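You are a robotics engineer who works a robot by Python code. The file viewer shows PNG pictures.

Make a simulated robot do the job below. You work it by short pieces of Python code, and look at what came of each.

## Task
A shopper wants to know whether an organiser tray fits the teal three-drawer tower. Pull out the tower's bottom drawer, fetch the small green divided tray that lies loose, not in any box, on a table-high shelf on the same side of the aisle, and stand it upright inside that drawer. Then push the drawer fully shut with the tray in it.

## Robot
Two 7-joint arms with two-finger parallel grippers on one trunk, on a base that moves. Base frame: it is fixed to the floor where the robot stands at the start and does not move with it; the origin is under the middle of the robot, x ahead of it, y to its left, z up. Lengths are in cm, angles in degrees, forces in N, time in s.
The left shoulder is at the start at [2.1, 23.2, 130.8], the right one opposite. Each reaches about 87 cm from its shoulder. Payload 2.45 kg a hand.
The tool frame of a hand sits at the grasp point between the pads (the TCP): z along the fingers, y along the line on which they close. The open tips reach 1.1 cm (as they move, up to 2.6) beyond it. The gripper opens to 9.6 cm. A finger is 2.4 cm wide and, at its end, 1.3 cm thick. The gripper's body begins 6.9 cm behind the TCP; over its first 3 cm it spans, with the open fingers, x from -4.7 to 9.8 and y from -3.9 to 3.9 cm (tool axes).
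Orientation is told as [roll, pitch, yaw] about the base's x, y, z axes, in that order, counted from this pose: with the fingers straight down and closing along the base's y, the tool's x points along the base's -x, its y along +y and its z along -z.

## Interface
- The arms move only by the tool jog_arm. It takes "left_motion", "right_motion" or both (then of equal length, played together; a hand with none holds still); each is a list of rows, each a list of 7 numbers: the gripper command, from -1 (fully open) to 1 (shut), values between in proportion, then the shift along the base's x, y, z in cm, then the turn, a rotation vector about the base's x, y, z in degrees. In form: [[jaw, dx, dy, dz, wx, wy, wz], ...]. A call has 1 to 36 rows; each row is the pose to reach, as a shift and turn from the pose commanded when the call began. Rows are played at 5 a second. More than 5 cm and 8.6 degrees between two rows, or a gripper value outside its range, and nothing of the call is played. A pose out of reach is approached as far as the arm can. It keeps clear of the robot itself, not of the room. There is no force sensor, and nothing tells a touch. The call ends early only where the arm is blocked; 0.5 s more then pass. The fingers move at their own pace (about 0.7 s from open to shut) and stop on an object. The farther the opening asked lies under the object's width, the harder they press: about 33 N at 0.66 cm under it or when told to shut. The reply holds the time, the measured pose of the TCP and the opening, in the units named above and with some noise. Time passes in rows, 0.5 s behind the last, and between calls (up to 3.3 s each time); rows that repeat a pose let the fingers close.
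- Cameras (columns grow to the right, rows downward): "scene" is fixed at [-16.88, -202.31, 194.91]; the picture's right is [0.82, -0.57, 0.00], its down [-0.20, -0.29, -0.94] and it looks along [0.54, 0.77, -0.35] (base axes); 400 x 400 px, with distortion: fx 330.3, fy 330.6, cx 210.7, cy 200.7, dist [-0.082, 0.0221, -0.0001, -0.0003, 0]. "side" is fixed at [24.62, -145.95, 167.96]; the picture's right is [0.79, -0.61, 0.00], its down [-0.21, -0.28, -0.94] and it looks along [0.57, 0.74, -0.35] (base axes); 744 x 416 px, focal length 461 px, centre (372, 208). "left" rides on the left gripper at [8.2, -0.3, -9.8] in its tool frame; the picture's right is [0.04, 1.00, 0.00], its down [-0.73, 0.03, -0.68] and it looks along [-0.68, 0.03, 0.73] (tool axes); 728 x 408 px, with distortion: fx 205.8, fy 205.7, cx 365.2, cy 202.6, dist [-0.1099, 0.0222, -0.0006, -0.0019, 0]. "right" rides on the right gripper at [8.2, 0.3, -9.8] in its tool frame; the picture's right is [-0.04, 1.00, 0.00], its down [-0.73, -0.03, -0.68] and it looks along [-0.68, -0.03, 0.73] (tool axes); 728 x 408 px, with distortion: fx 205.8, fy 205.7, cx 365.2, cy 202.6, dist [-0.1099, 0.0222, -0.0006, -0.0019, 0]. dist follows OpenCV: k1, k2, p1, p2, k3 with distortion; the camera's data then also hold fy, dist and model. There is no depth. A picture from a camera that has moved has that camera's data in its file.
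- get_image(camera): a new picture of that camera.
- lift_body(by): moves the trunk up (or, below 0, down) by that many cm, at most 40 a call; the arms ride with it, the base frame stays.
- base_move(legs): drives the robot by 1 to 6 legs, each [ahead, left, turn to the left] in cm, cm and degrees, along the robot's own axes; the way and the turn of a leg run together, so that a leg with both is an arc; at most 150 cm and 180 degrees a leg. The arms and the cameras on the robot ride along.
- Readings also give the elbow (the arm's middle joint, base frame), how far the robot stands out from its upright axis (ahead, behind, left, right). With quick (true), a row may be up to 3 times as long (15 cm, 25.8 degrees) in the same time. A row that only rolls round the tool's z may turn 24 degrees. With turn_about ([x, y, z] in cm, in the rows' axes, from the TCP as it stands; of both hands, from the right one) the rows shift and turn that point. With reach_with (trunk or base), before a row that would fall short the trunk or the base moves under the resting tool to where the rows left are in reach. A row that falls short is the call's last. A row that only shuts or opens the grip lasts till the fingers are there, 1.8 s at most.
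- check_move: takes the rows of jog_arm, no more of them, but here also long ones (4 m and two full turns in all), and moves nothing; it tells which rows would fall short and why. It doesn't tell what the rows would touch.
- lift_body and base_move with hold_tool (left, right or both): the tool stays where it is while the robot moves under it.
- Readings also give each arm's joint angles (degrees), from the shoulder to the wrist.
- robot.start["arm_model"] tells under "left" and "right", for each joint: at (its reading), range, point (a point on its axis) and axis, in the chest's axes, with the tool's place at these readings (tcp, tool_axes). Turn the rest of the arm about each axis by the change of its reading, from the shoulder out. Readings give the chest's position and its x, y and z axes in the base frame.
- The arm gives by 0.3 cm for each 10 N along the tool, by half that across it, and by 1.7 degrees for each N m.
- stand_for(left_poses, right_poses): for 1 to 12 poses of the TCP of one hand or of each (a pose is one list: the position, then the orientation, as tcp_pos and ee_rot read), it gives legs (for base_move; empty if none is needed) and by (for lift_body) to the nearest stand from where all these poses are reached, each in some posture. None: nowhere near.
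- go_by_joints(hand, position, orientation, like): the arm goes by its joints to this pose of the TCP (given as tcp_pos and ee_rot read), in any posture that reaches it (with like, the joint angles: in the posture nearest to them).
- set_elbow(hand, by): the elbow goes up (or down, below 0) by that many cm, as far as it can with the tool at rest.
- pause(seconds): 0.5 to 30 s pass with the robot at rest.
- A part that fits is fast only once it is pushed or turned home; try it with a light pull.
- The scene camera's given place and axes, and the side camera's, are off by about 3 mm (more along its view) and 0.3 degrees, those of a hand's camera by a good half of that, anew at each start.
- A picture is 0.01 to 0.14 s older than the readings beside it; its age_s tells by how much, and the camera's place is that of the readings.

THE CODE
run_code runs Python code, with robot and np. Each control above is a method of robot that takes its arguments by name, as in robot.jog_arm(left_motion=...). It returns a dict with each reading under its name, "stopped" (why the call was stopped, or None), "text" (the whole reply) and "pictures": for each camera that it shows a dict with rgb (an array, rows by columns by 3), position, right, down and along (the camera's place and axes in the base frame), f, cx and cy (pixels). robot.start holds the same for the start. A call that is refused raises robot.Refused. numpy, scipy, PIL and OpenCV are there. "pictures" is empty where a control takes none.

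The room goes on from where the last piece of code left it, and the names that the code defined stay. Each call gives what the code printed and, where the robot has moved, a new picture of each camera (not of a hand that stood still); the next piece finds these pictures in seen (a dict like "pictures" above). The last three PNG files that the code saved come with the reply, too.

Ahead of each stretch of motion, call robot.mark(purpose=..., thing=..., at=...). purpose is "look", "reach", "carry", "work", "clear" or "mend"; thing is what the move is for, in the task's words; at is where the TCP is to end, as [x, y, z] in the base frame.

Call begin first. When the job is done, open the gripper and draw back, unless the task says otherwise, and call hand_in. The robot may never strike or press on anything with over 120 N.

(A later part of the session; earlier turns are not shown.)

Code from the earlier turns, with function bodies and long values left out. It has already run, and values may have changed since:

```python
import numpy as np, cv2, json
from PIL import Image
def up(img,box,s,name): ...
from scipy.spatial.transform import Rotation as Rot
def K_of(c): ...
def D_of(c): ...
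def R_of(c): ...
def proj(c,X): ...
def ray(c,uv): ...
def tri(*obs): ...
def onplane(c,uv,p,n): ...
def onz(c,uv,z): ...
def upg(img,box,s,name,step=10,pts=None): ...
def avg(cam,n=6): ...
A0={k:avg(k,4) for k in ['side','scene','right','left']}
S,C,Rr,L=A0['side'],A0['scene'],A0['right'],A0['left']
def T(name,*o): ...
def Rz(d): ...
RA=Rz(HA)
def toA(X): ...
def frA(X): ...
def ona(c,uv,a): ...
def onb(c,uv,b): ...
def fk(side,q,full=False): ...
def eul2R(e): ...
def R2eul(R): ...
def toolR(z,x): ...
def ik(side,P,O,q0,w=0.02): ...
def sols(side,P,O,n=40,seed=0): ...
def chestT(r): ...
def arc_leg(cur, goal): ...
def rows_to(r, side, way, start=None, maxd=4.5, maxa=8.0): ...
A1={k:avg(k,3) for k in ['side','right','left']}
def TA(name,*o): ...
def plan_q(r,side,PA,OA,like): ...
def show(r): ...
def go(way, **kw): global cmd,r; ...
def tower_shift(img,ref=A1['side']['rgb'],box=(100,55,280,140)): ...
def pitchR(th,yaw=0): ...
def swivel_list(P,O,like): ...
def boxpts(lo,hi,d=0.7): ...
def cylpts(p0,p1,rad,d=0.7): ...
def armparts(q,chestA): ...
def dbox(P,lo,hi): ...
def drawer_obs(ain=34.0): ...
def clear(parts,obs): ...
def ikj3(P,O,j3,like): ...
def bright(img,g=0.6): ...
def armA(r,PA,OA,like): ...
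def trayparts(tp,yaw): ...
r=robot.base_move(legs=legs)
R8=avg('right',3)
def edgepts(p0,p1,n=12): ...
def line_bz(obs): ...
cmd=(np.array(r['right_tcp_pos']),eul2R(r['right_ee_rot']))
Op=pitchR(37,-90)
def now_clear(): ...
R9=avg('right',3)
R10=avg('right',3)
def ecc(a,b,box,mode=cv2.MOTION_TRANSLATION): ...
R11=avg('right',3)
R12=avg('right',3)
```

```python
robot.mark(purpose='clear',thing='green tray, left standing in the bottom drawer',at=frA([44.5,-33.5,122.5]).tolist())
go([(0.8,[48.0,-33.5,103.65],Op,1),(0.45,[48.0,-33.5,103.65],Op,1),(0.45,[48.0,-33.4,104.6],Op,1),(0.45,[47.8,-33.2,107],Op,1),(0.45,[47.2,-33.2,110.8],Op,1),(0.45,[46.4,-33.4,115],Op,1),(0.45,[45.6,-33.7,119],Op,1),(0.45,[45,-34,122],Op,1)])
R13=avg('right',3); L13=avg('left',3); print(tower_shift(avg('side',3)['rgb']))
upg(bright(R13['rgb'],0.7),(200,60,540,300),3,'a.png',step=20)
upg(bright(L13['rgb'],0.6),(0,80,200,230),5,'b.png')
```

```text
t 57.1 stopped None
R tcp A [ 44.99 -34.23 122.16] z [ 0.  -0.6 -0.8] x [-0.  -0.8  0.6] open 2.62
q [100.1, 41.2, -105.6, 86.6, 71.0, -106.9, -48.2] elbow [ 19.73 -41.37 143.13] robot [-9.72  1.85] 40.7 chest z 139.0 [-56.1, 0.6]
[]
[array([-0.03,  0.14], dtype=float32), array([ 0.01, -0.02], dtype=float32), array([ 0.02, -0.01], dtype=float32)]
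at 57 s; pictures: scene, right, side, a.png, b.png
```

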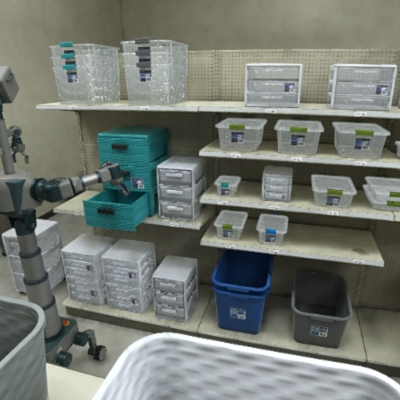

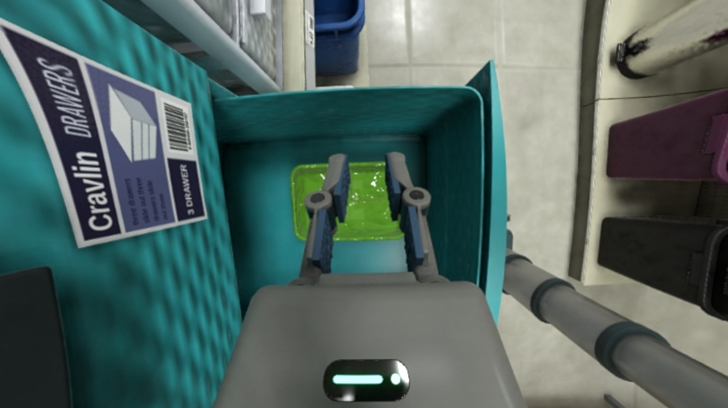

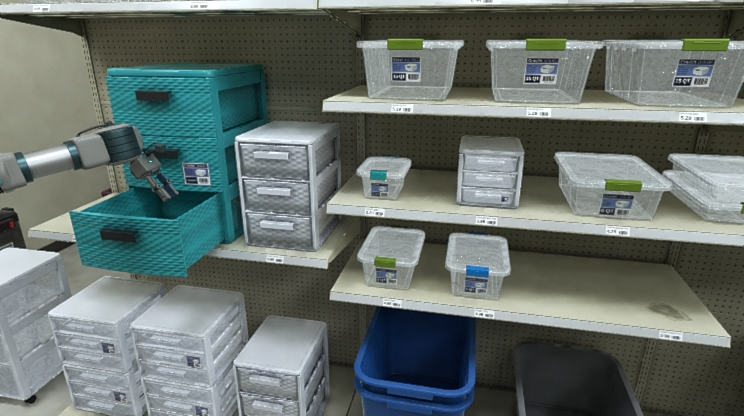

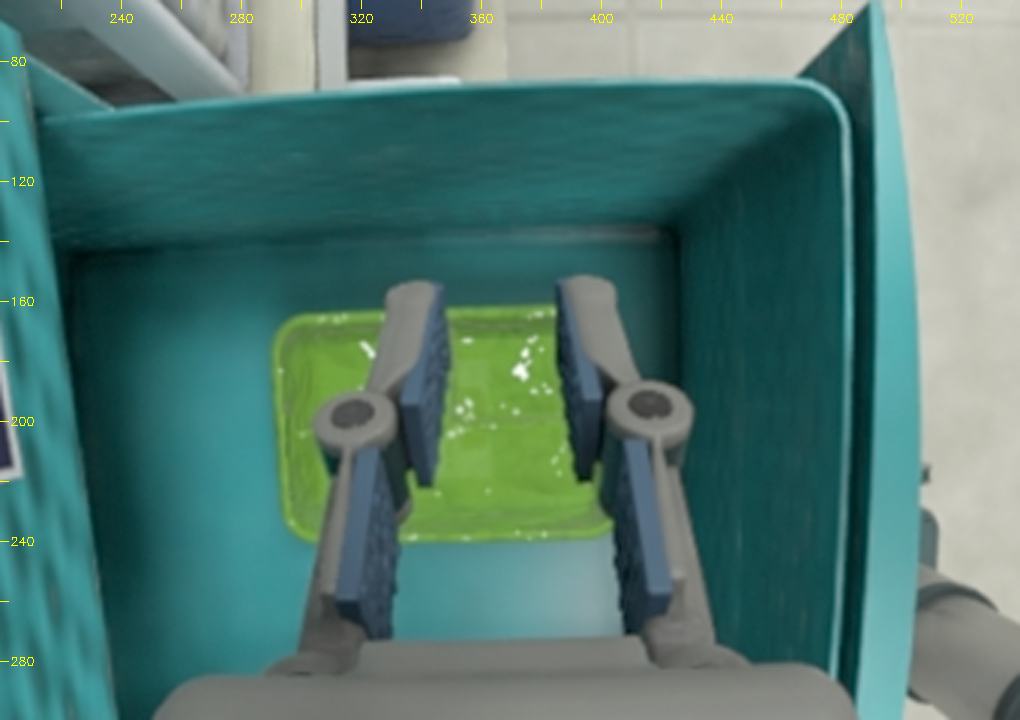

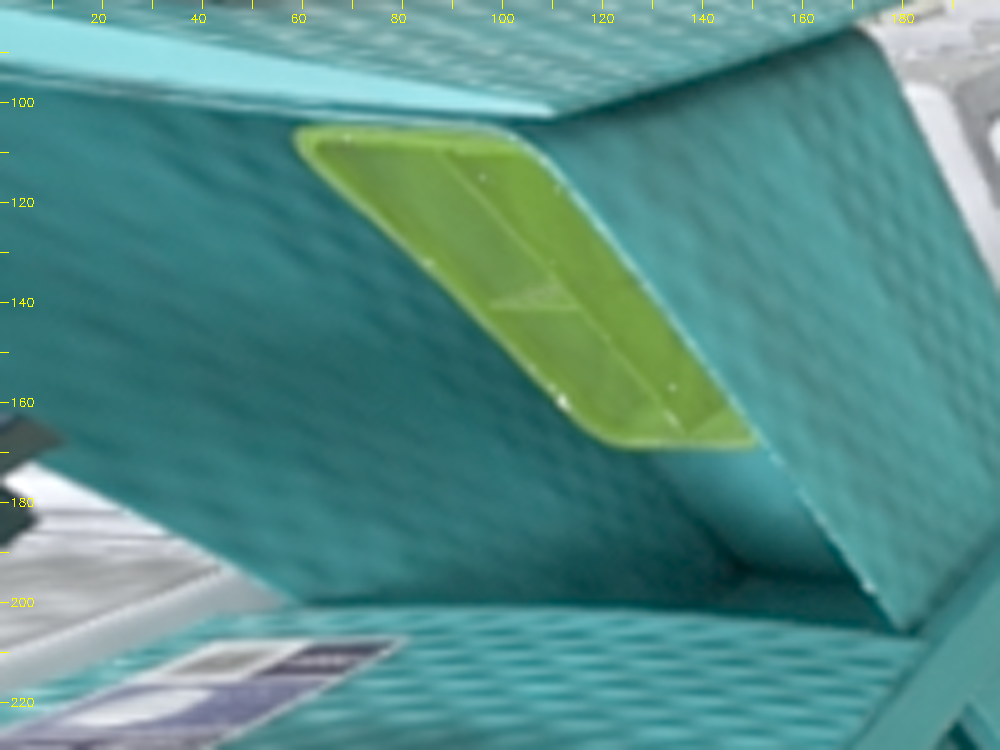

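```python
def hz_R(z): return toolR(z,[0,-1,0])
from scipy.interpolate import CubicSpline
from scipy.spatial.transform import RotationSpline
def smooth(keys,n):
    t=[k[0] for k in keys]; cs=CubicSpline(t,[k[1] for k in keys],bc_type='natural'); rs=RotationSpline(t,Rot.from_matrix([k[2] for k in keys]))
    return [(cs(s),rs(s).as_matrix()) for s in np.linspace(t[0],t[-1],n+1)[1:]]
keys=[(0,[45,-34,122],Op),(1,[35,-37,122.8],hz_R([0.5,-0.15,-0.85])),(1.9,[27.3,-38,119.8],hz_R([0.78,0.1,-0.62])),(2.7,[25.4,-33,113.8],hz_R([0.95,0.1,-0.27])),(3.3,[26,-27.5,111.9],hz_R([1,0,-0.05]))]
pp=smooth(keys,17)
way1=[(min(1,0.45+0.1*i),p,o,1) for i,(p,o) in enumerate(pp)]
Opush=hz_R([1,0,-0.05])
way2=[(1,[a,-27.3,111.9],Opush,1) for a in (27,28.2,30,32.5,35.3,38.1,40.9,43.7,46.3,48.6,50.4,51.7,52.6,53.1)]
rows=rows_to(r,'right',[(x[0],frA(x[1]),RA@x[2],1) for x in way1+way2],start=cmd); print(len(rows)); print(robot.check_move(right_motion=rows)['text'])
q=np.array(r['right_joint angles']); cp,cR=chestT(r)
obs=drawer_obs(34.5); obs['front']=([31.9,-45.3,98.5],[34.5,-7.3,117.5]); obs['handle']=([30,-32,110.4],[32,-20.4,113.4])
for w in way1+way2[::4]:
    q,e=ik('right',cR.T@(frA(w[1])-cp),cR.T@RA@w[2],q,0.02)
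    pts=fk('right',q,True)[2]
    F=boxpts([-1.2,-2,-6.9],[1.2,2,2.6])@w[2].T+w[1]
    print(np.array(w[1]).round(1),q.round(0),round(e,2),pts[3].round(0),pts[5].round(0),[v[0] for k,v in clear({'f':F},obs).items() if k in('front','handle')])
```

```text
34
every row is in reach
[ 43.1 -34.6 122.3] [ 100.   48. -104.   95.   70. -102.  -44.] 0.0 [ 27. -47.   4.] [ 51. -26.   1.] [7.1, 11.4]
[ 41.1 -35.2 122.6] [ 101.   56. -102.  105.   69.  -97.  -41.] 0.0 [ 23. -50.   4.] [ 46. -29.   2.] [5.6, 10.3]
[ 39.2 -35.8 122.7] [ 101.   64. -100.  113.   67.  -91.  -39.] 0.0 [ 19. -53.   3.] [ 42. -31.   2.] [4.1, 9.3]
[ 37.2 -36.3 122.8] [101.  72. -99. 120.  66. -85. -38.] 0.0 [ 15. -55.   2.] [ 38. -34.   2.] [2.8, 8.5]
[ 35.3 -36.9 122.8] [100.  80. -98. 126.  64. -78. -38.] 0.0 [ 11. -57.   1.] [ 35. -36.   2.] [2.0, 7.9]
[ 33.4 -37.5 122.6] [100.  87. -99. 131.  62. -70. -39.] 0.0 [  6. -58.   0.] [ 31. -38.   1.] [1.8, 7.5]
[ 31.5 -38.  122.2] [  99.   95. -100.  135.   60.  -62.  -42.] 0.0 [  2. -58.  -0.] [ 28. -40.  -1.] [1.5, 7.3]
[ 29.8 -38.3 121.6] [  98.  101. -102.  138.   57.  -54.  -44.] 0.0 [ -2. -58.  -1.] [ 25. -41.  -2.] [1.8, 7.0]
[ 28.3 -38.3 120.7] [  97.  107. -106.  140.   52.  -45.  -45.] 0.0 [ -5. -57.  -2.] [ 23. -42.  -4.] [2.2, 6.5]
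[ 27.1 -37.9 119.5] [  97.  111. -112.  142.   43.  -37.  -43.] 0.0 [ -8. -56.  -2.] [ 20. -42.  -7.] [2.3, 5.8]
[ 26.2 -37.1 118. ] [ 103.  115. -124.  143.   29.  -32.  -38.] 0.0 [-10. -56.  -4.] [ 18. -42. -10.] [2.4, 4.8]
[ 25.7 -35.9 116.4] [ 114.  120. -139.  143.   15.  -29.  -35.] 0.0 [-12. -54.  -8.] [ 17. -41. -13.] [2.9, 3.7]
[ 25.5 -34.5 114.9] [ 110.  115. -147.  142.  -22.  -28.   -4.] 0.0 [-10. -55.  -7.] [ 16. -39. -17.] [3.2, 2.6]
[ 25.4 -32.8 113.7] [  96.  100. -147.  141.  -51.  -46.   26.] 0.0 [ -3. -58.  -3.] [ 15. -37. -20.] [3.4, 2.0]
[ 25.5 -31.1 112.9] [  87.   88. -147.  140.  -58.  -64.   33.] 0.0 [  4. -58.  -3.] [ 15. -35. -22.] [3.4, 1.6]
[ 25.7 -29.3 112.3] [  80.   77. -145.  139.  -59.  -79.   34.] 0.0 [ 10. -57.  -4.] [ 15. -32. -24.] [3.3, 1.5]
[ 26.  -27.5 111.9] [  73.   69. -142.  137.  -59.  -91.   34.] 0.0 [ 15. -55.  -6.] [ 15. -30. -26.] [3.2, 1.3]
[ 27.  -27.3 111.9] [  74.   68. -141.  136.  -58.  -90.   34.] 0.0 [ 15. -54.  -6.] [ 16. -30. -26.] [2.2, 0.3]
[ 35.3 -27.3 111.9] [  79.   63. -136.  127.  -47.  -82.   37.] 0.0 [ 18. -53.  -5.] [ 24. -30. -26.] [-1.1, -0.7]
[ 46.3 -27.3 111.9] [  83.   54. -130.  110.  -38.  -70.   42.] 0.0 [ 23. -50.  -5.] [ 35. -30. -26.] [4.8, 7.3]
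[ 52.6 -27.3 111.9] [  83.   48. -128.   98.  -35.  -63.   46.] 0.0 [ 26. -47.  -5.] [ 42. -30. -26.] [11.1, 13.6]
at 57 s; pictures: scene, side
```

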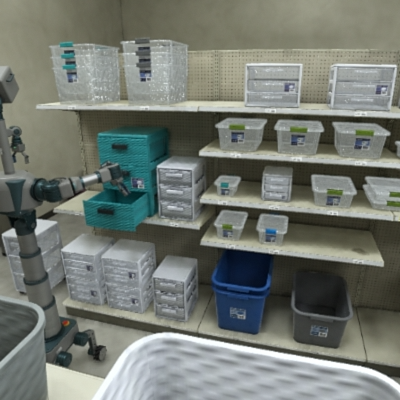

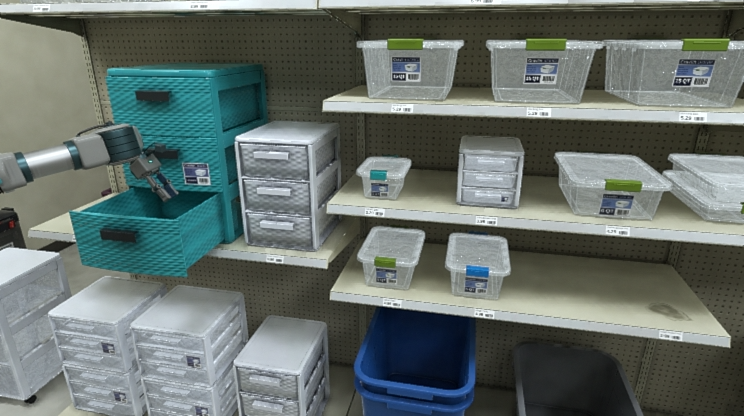

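```python
robot.mark(purpose='reach',thing="bottom drawer's handle, to push it shut",at=frA([26.3,-26.3,111.9]).tolist())
r=robot.base_move(legs=[[-13.5,0,0]]); show(r)
cmd=(np.array(r['right_tcp_pos']),eul2R(r['right_ee_rot']))
p0=toA(r['right_tcp_pos']); O0_=RA.T@cmd[1]
Opush=hz_R([1,0,-0.03])
Om=Rot.from_rotvec(0.45*Rot.from_matrix(Opush@O0_.T).as_rotvec()).as_matrix()@O0_
keys=[(0,p0,O0_),(1,[26.0,-31.3,118.6],Om),(2.2,[26.3,-26.3,111.9],Opush)]
pp=smooth(keys,13)
way1=[(min(1,0.5+0.06*i),p,o,1) for i,(p,o) in enumerate(pp)]
way2=[(1,[a,-26.3,111.9],Opush,1) for a in (27.2,28.4,30.2,32.6,35.3,38.1,40.9,43.7,46.3,48.6,50.4,51.7,52.6,53.1)]
rows=rows_to(r,'right',[(x[0],frA(x[1]),RA@x[2],1) for x in way1+way2],start=cmd); print(len(rows)); print(robot.check_move(right_motion=rows)['text'])
q=np.array(r['right_joint angles']); cp,cR=chestT(r)
for w in way1+way2[::4]:
    q,e=ik('right',cR.T@(frA(w[1])-cp),cR.T@RA@w[2],q,0.02)
    F=boxpts([-1.2,-2,-6.9],[1.2,2,2.6])@w[2].T+w[1]
    print(np.array(w[1]).round(1),q.round(0),round(e,2),[v[0] for k,v in clear({'f':F},obs).items() if k in('front','handle')])
```

```text
t 59.0 stopped None
R tcp A [ 31.45 -34.13 122.24] z [ 0.  -0.6 -0.8] x [-0.  -0.8  0.6] open 2.62
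q [100.1, 41.1, -105.5, 86.5, 71.0, -107.1, -48.2] elbow [  6.09 -41.31 143.16] robot [-23.58   2.16] 40.6 chest z 139.09 [-55.8, 0.9]
27
every row is in reach
[ 30.3 -33.7 121.7] [ 100.   45. -105.   95.   68. -103.  -43.] 0.0 [1.5, 5.8]
[ 29.2 -33.3 121.1] [  99.   50. -104.  103.   64.  -99.  -38.] 0.0 [1.3, 5.2]
[ 28.2 -32.8 120.6] [  99.   54. -104.  111.   58.  -95.  -33.] 0.0 [1.4, 4.6]
[ 27.3 -32.3 119.9] [  97.   58. -104.  117.   52.  -92.  -28.] 0.0 [1.7, 4.2]
[ 26.5 -31.8 119.3] [  95.   61. -105.  123.   45.  -88.  -23.] 0.0 [2.2, 3.9]
[ 26.  -31.2 118.5] [  93.   64. -106.  127.   36.  -84.  -18.] 0.0 [2.6, 3.7]
[ 25.6 -30.6 117.7] [  90.   66. -107.  131.   26.  -80.  -13.] 0.0 [2.9, 3.3]
[ 25.4 -30.  116.8] [  86.   68. -109.  132.   15.  -77.   -7.] 0.0 [3.1, 2.9]
[ 25.4 -29.3 115.9] [  82.   69. -110.  133.    2.  -74.   -0.] 0.0 [3.1, 2.5]
[ 25.5 -28.6 115. ] [  78.   68. -111.  131.  -10.  -72.    7.] 0.0 [3.1, 2.0]
[ 25.7 -27.8 114. ] [  73.   67. -112.  129.  -23.  -71.   15.] 0.0 [3.1, 1.6]
[ 26.  -27.1 112.9] [  69.   65. -113.  125.  -35.  -71.   24.] 0.0 [3.0, 1.2]
[ 26.3 -26.3 111.9] [  65.   63. -114.  120.  -46.  -73.   32.] 0.0 [2.9, 1.1]
[ 27.2 -26.3 111.9] [  66.   62. -114.  119.  -45.  -72.   32.] 0.0 [2.0, 0.2]
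[ 35.3 -26.3 111.9] [  69.   55. -111.  105.  -40.  -64.   35.] 0.0 [-1.0, -0.7]
[ 46.3 -26.3 111.9] [  71.   43. -108.   81.  -38.  -51.   41.] 0.0 [4.8, 7.3]
[ 52.6 -26.3 111.9] [  72.   34. -107.   62.  -40.  -41.   48.] 0.0 [11.1, 13.6]
at 59 s; pictures: scene, right, left, side
```

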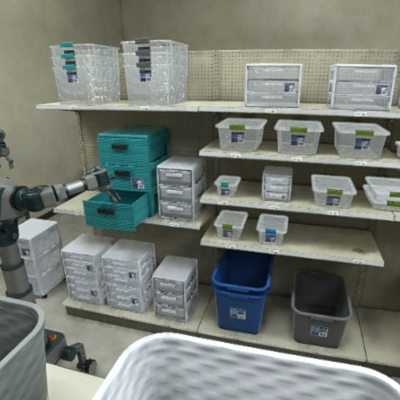

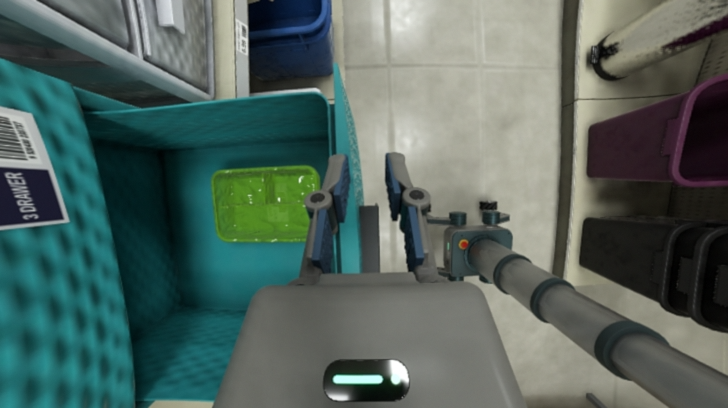

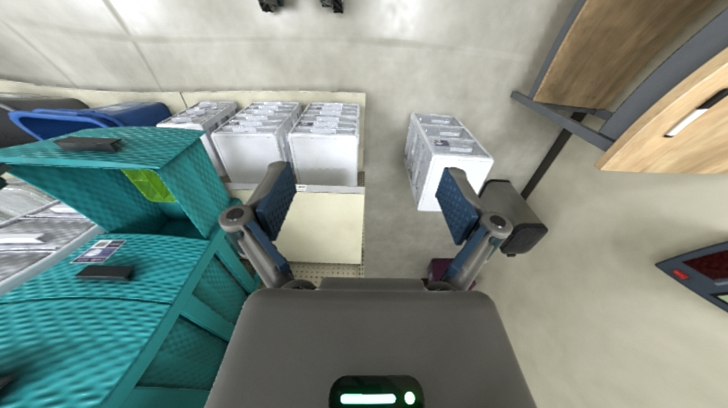

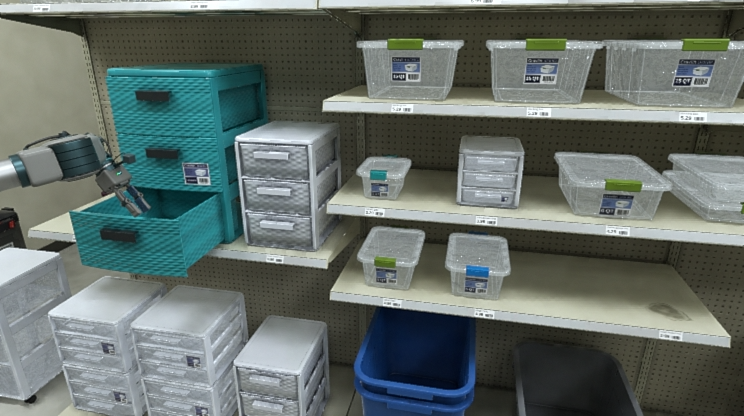

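```python
way1=[(w[0],np.array(w[1])+[0,0,dz],w[2],1) for w,dz in zip(way1,[0.4,0.7,0.7,0.5,0.3,0.1]+[0]*7)]
go(way1)
assert r['stopped'] is None and np.linalg.norm(toA(r['right_tcp_pos'])-[26.3,-26.3,111.9])<0.6
robot.mark(purpose='work',thing="tower's bottom drawer: push it shut",at=frA([53.2,-26.3,111.9]).tolist())
go(way2)
R14=avg('right',3); S14=avg('side',3); L14=avg('left',3); print(tower_shift(S14['rgb']))
upg(bright(R14['rgb'],0.8),(180,0,620,290),2,'a.png',step=20)
Image.fromarray(np.hstack([cv2.resize(x['rgb'][160:260,170:260],None,fx=6,fy=6,interpolation=cv2.INTER_CUBIC) for x in (A1['side'],S14)])).save('b.png')
upg(bright(L14['rgb'],0.8),(60,160,260,310),6,'c.png')
```

```text
t 62.0 stopped None
R tcp A [ 26.12 -26.29 111.81] z [ 1.   -0.   -0.03] x [-0. -1.  0.] open 0.0
q [64.3, 63.4, -112.8, 121.2, -46.4, -72.9, 31.2] elbow [ -5.76 -50.39 130.23] robot [-23.58   2.15] 40.6 chest z 138.92 [-55.8, 0.9]
[]
t 65.5 stopped None
R tcp A [ 53.04 -26.27 111.83] z [ 1.   -0.   -0.03] x [-0. -1.  0.] open 0.0
q [71.6, 34.0, -106.2, 62.0, -40.4, -41.1, 47.4] elbow [  6.9  -37.8  128.83] robot [-23.58   2.15] 40.6 chest z 139.12 [-55.8, 0.9]
[]
[array([ 0.08, -0.05], dtype=float32), array([0.03, 0.  ], dtype=float32), array([-0.04, -0.01], dtype=float32)]
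at 66 s; pictures: scene, right, side, a.png, b.png, c.png
```

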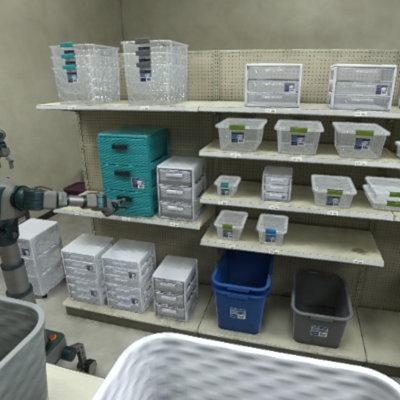

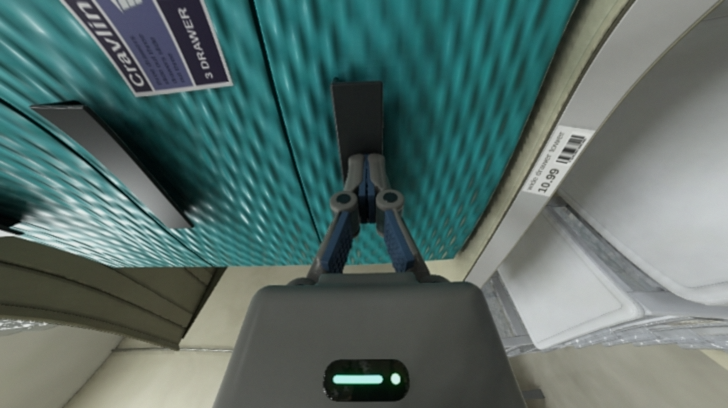

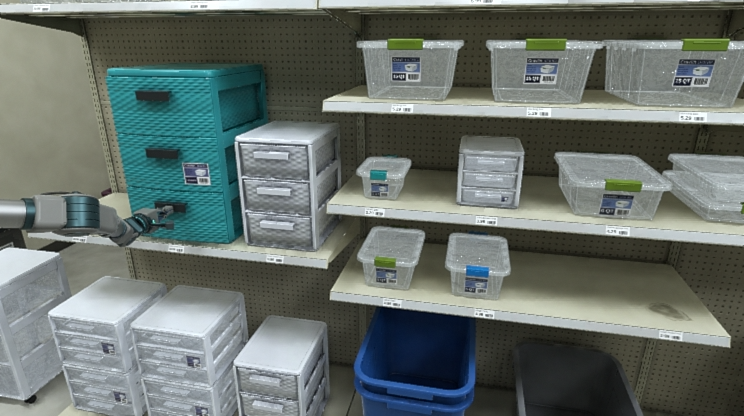

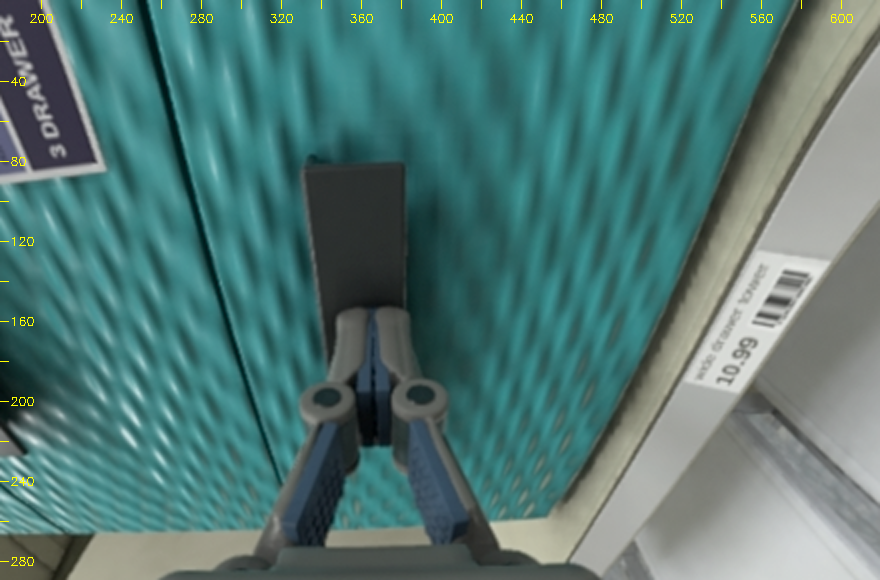

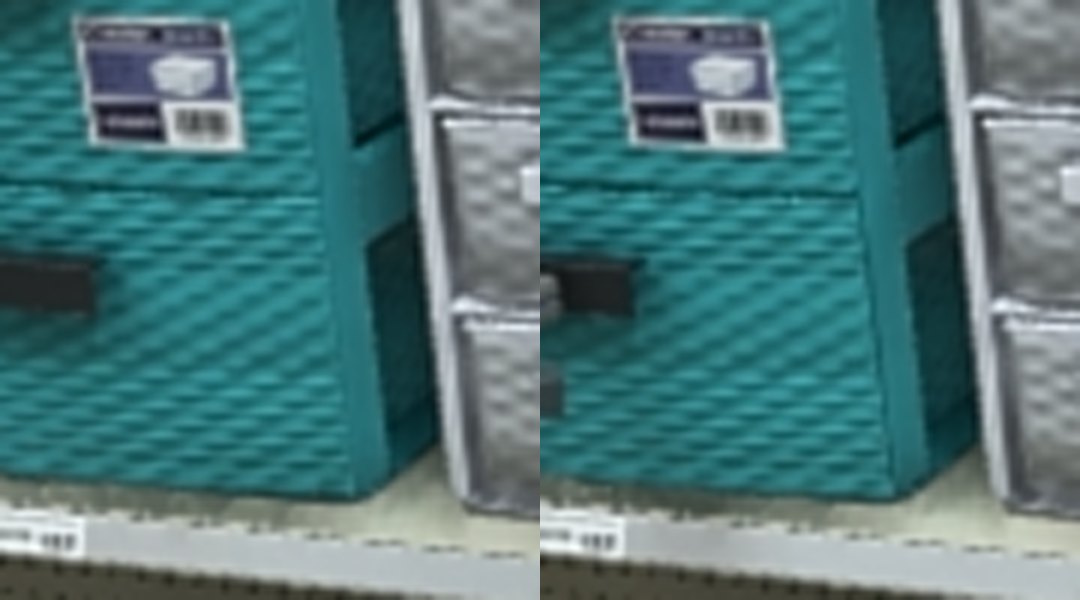

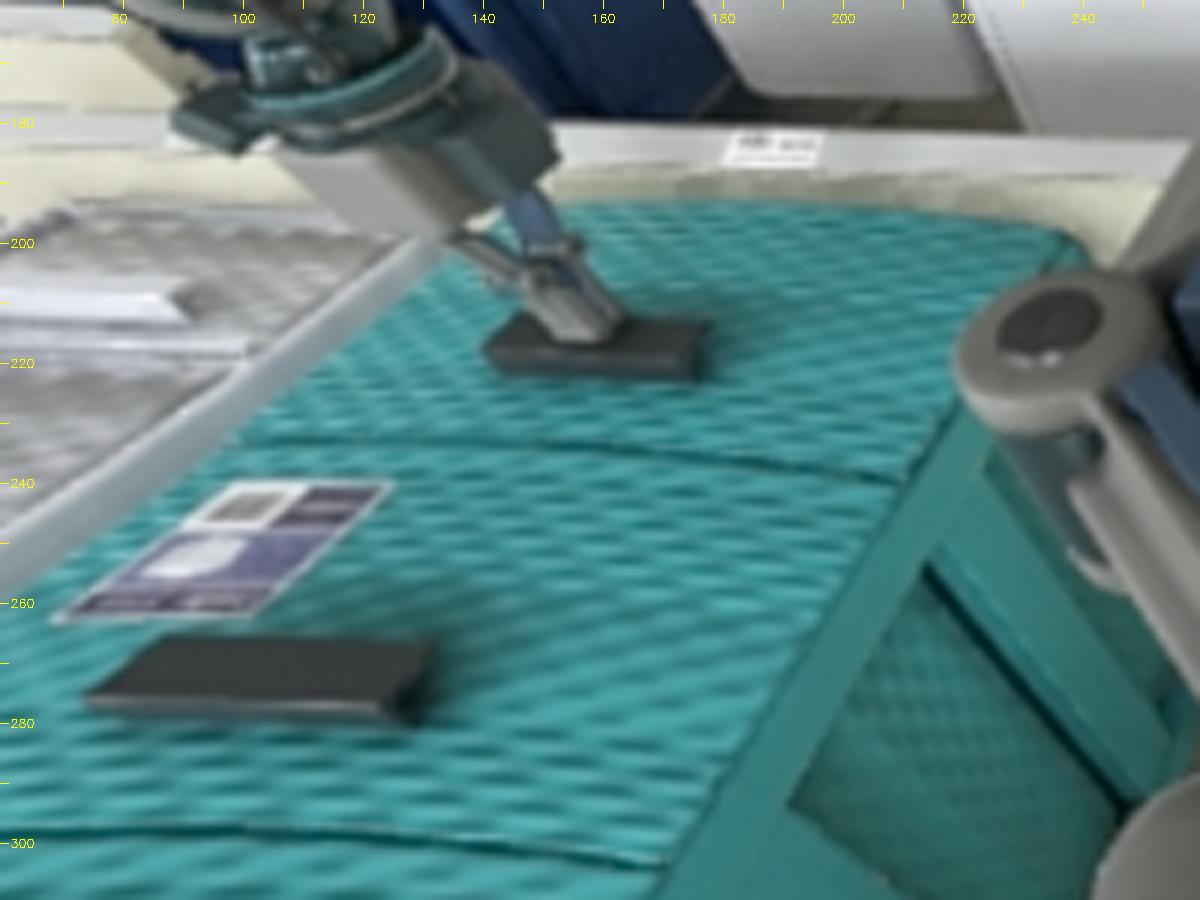

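```python
def gap(img):
    d=ecc(A1['side']['rgb'],img,(190,196,219,238)); u=proj(S,frA([[58,-39,108],[57,-39,108]])); j=u[1]-u[0]
    return d,j,float(d@j/(j@j))
print(gap(S14['rgb']))
```

```text
(array([-0.95,  0.32], dtype=float32), array([-1.55,  1.05]), 0.5135536112489762)
at 66 s; pictures: none, as the robot has not moved
```

```python
go([(1,[53.5,-26.3,111.9],Opush,1),(1,[53.75,-26.3,111.9],Opush,1)])
S15=avg('side',4); print(gap(S15['rgb']),tower_shift(S15['rgb']))
Image.fromarray(np.hstack([cv2.resize(x['rgb'][160:260,170:260],None,fx=6,fy=6,interpolation=cv2.INTER_CUBIC) for x in (A1['side'],S15)])).save('b.png')
```

```text
t 66.3 stopped None
R tcp A [ 53.25 -26.32 111.75] z [ 1.   -0.   -0.03] x [-0.   -1.    0.01] open 0.0
q [71.4, 33.0, -105.9, 60.0, -40.9, -40.2, 48.1] elbow [  7.1  -37.08 128.71] robot [-23.58   2.15] 40.6 chest z 139.0 [-55.8, 0.9]
[]
(array([ 0.05, -0.05], dtype=float32), array([-1.55,  1.05]), -0.03456669712585702) [array([ 0.08, -0.04], dtype=float32), array([ 0.01, -0.01], dtype=float32), array([0.  , 0.05], dtype=float32)]
at 66 s; pictures: scene, side, b.png
```

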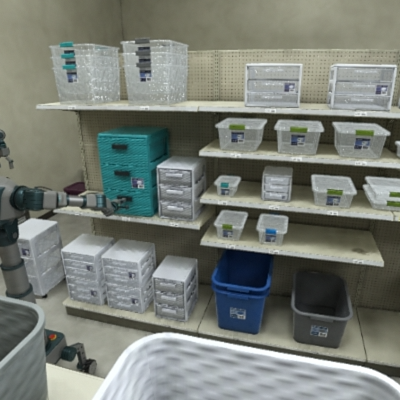

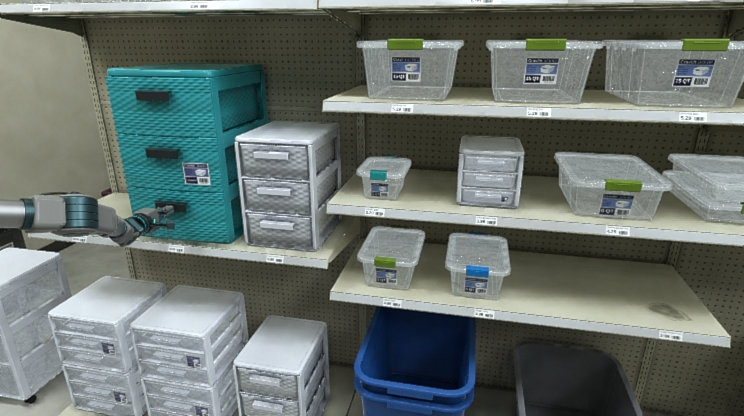

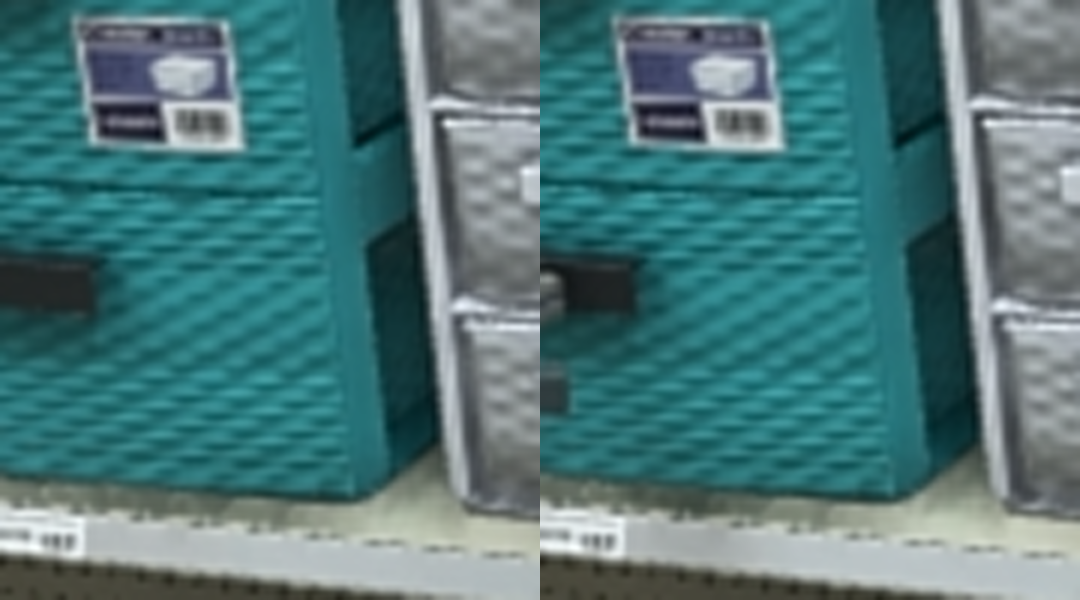

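```python
robot.mark(purpose='clear',thing='shut bottom drawer',at=frA([37,-26.3,112.5]).tolist())
go([(1,[52,-26.3,111.9],Opush,1),(0.5,[49,-26.3,112],Opush,1),(-0.1,[45.2,-26.3,112.1],Opush,1),(-0.7,[41.5,-26.3,112.3],Opush,1),(-1,[38.5,-26.3,112.4],Opush,1),(-1,[37,-26.3,112.5],Opush,1)])
S16=avg('side',4); C16=avg('scene',4); print(gap(S16['rgb']),tower_shift(S16['rgb']))
d=np.abs(S16['rgb'].astype(float)-A1['side']['rgb']).max(2); d2=np.abs(C16['rgb'].astype(float)-A0['scene']['rgb']).max(2)
Image.fromarray(np.clip(d*4,0,255).astype(np.uint8)).save('a.png'); Image.fromarray(cv2.resize(np.clip(d2*4,0,255).astype(np.uint8),None,fx=2,fy=2)).save('b.png')
```

```text
t 68.0 stopped None
R tcp A [ 36.75 -26.49 112.35] z [ 1.    0.   -0.03] x [ 0.   -1.   -0.01] open 9.6
q [70.0, 54.8, -109.4, 103.8, -39.4, -61.5, 35.0] elbow [ -1.08 -47.46 130.56] robot [-23.59   2.16] 40.6 chest z 138.77 [-55.8, 0.9]
[]
(array([ 0.03, -0.  ], dtype=float32), array([-1.55,  1.05]), -0.012286228638018159) [array([0.01, 0.01], dtype=float32), array([ 0.02, -0.01], dtype=float32), array([0.02, 0.01], dtype=float32)]
at 68 s; pictures: scene, right, side, a.png, b.png
```

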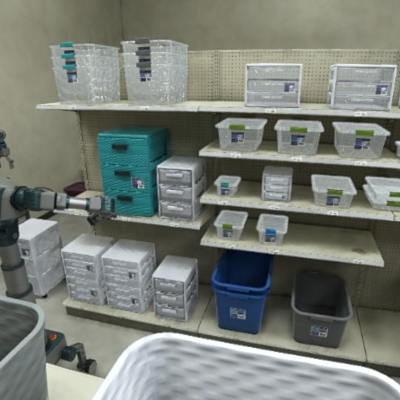

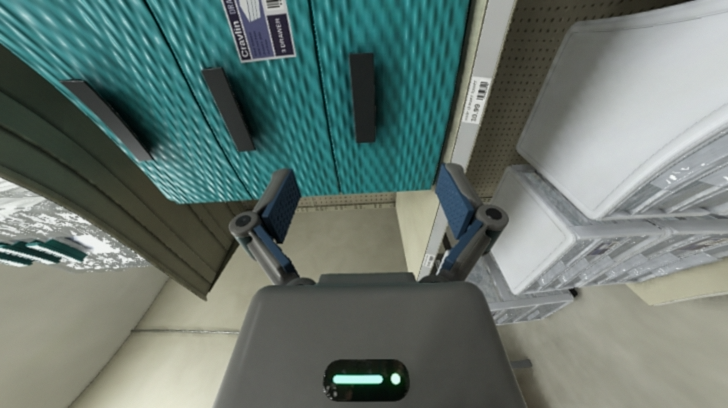

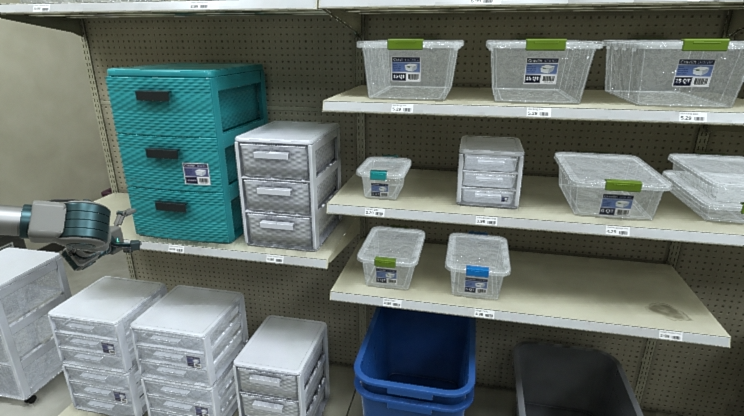

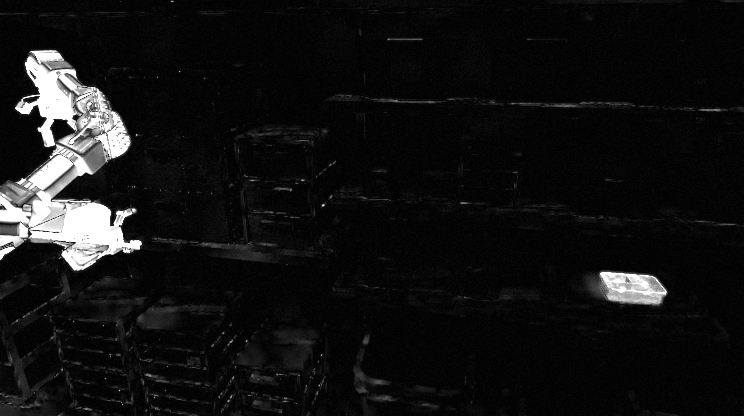

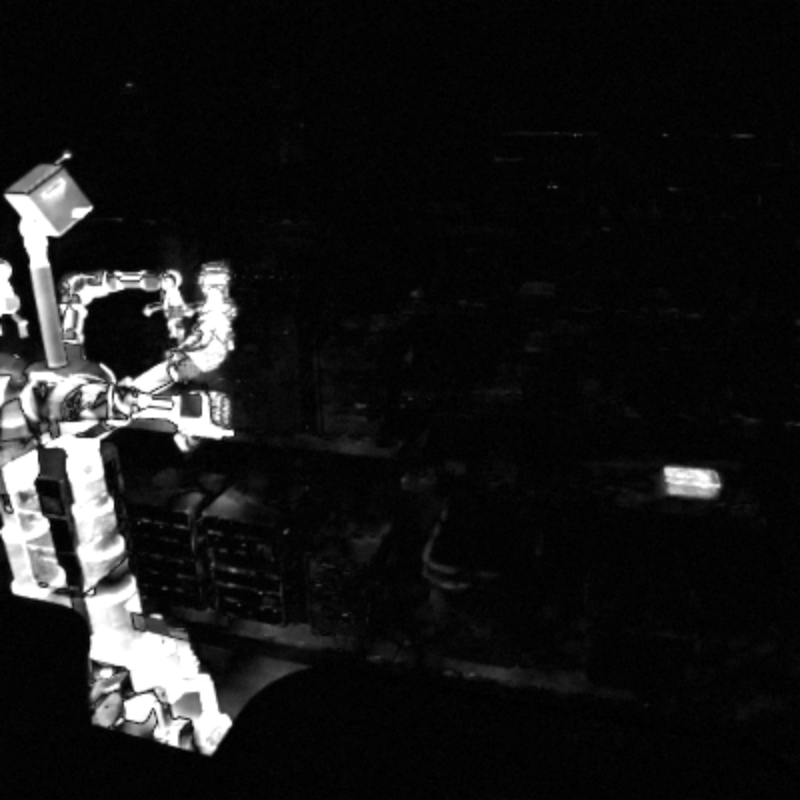

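Request:
hand_in()

```text
Handed in.
```

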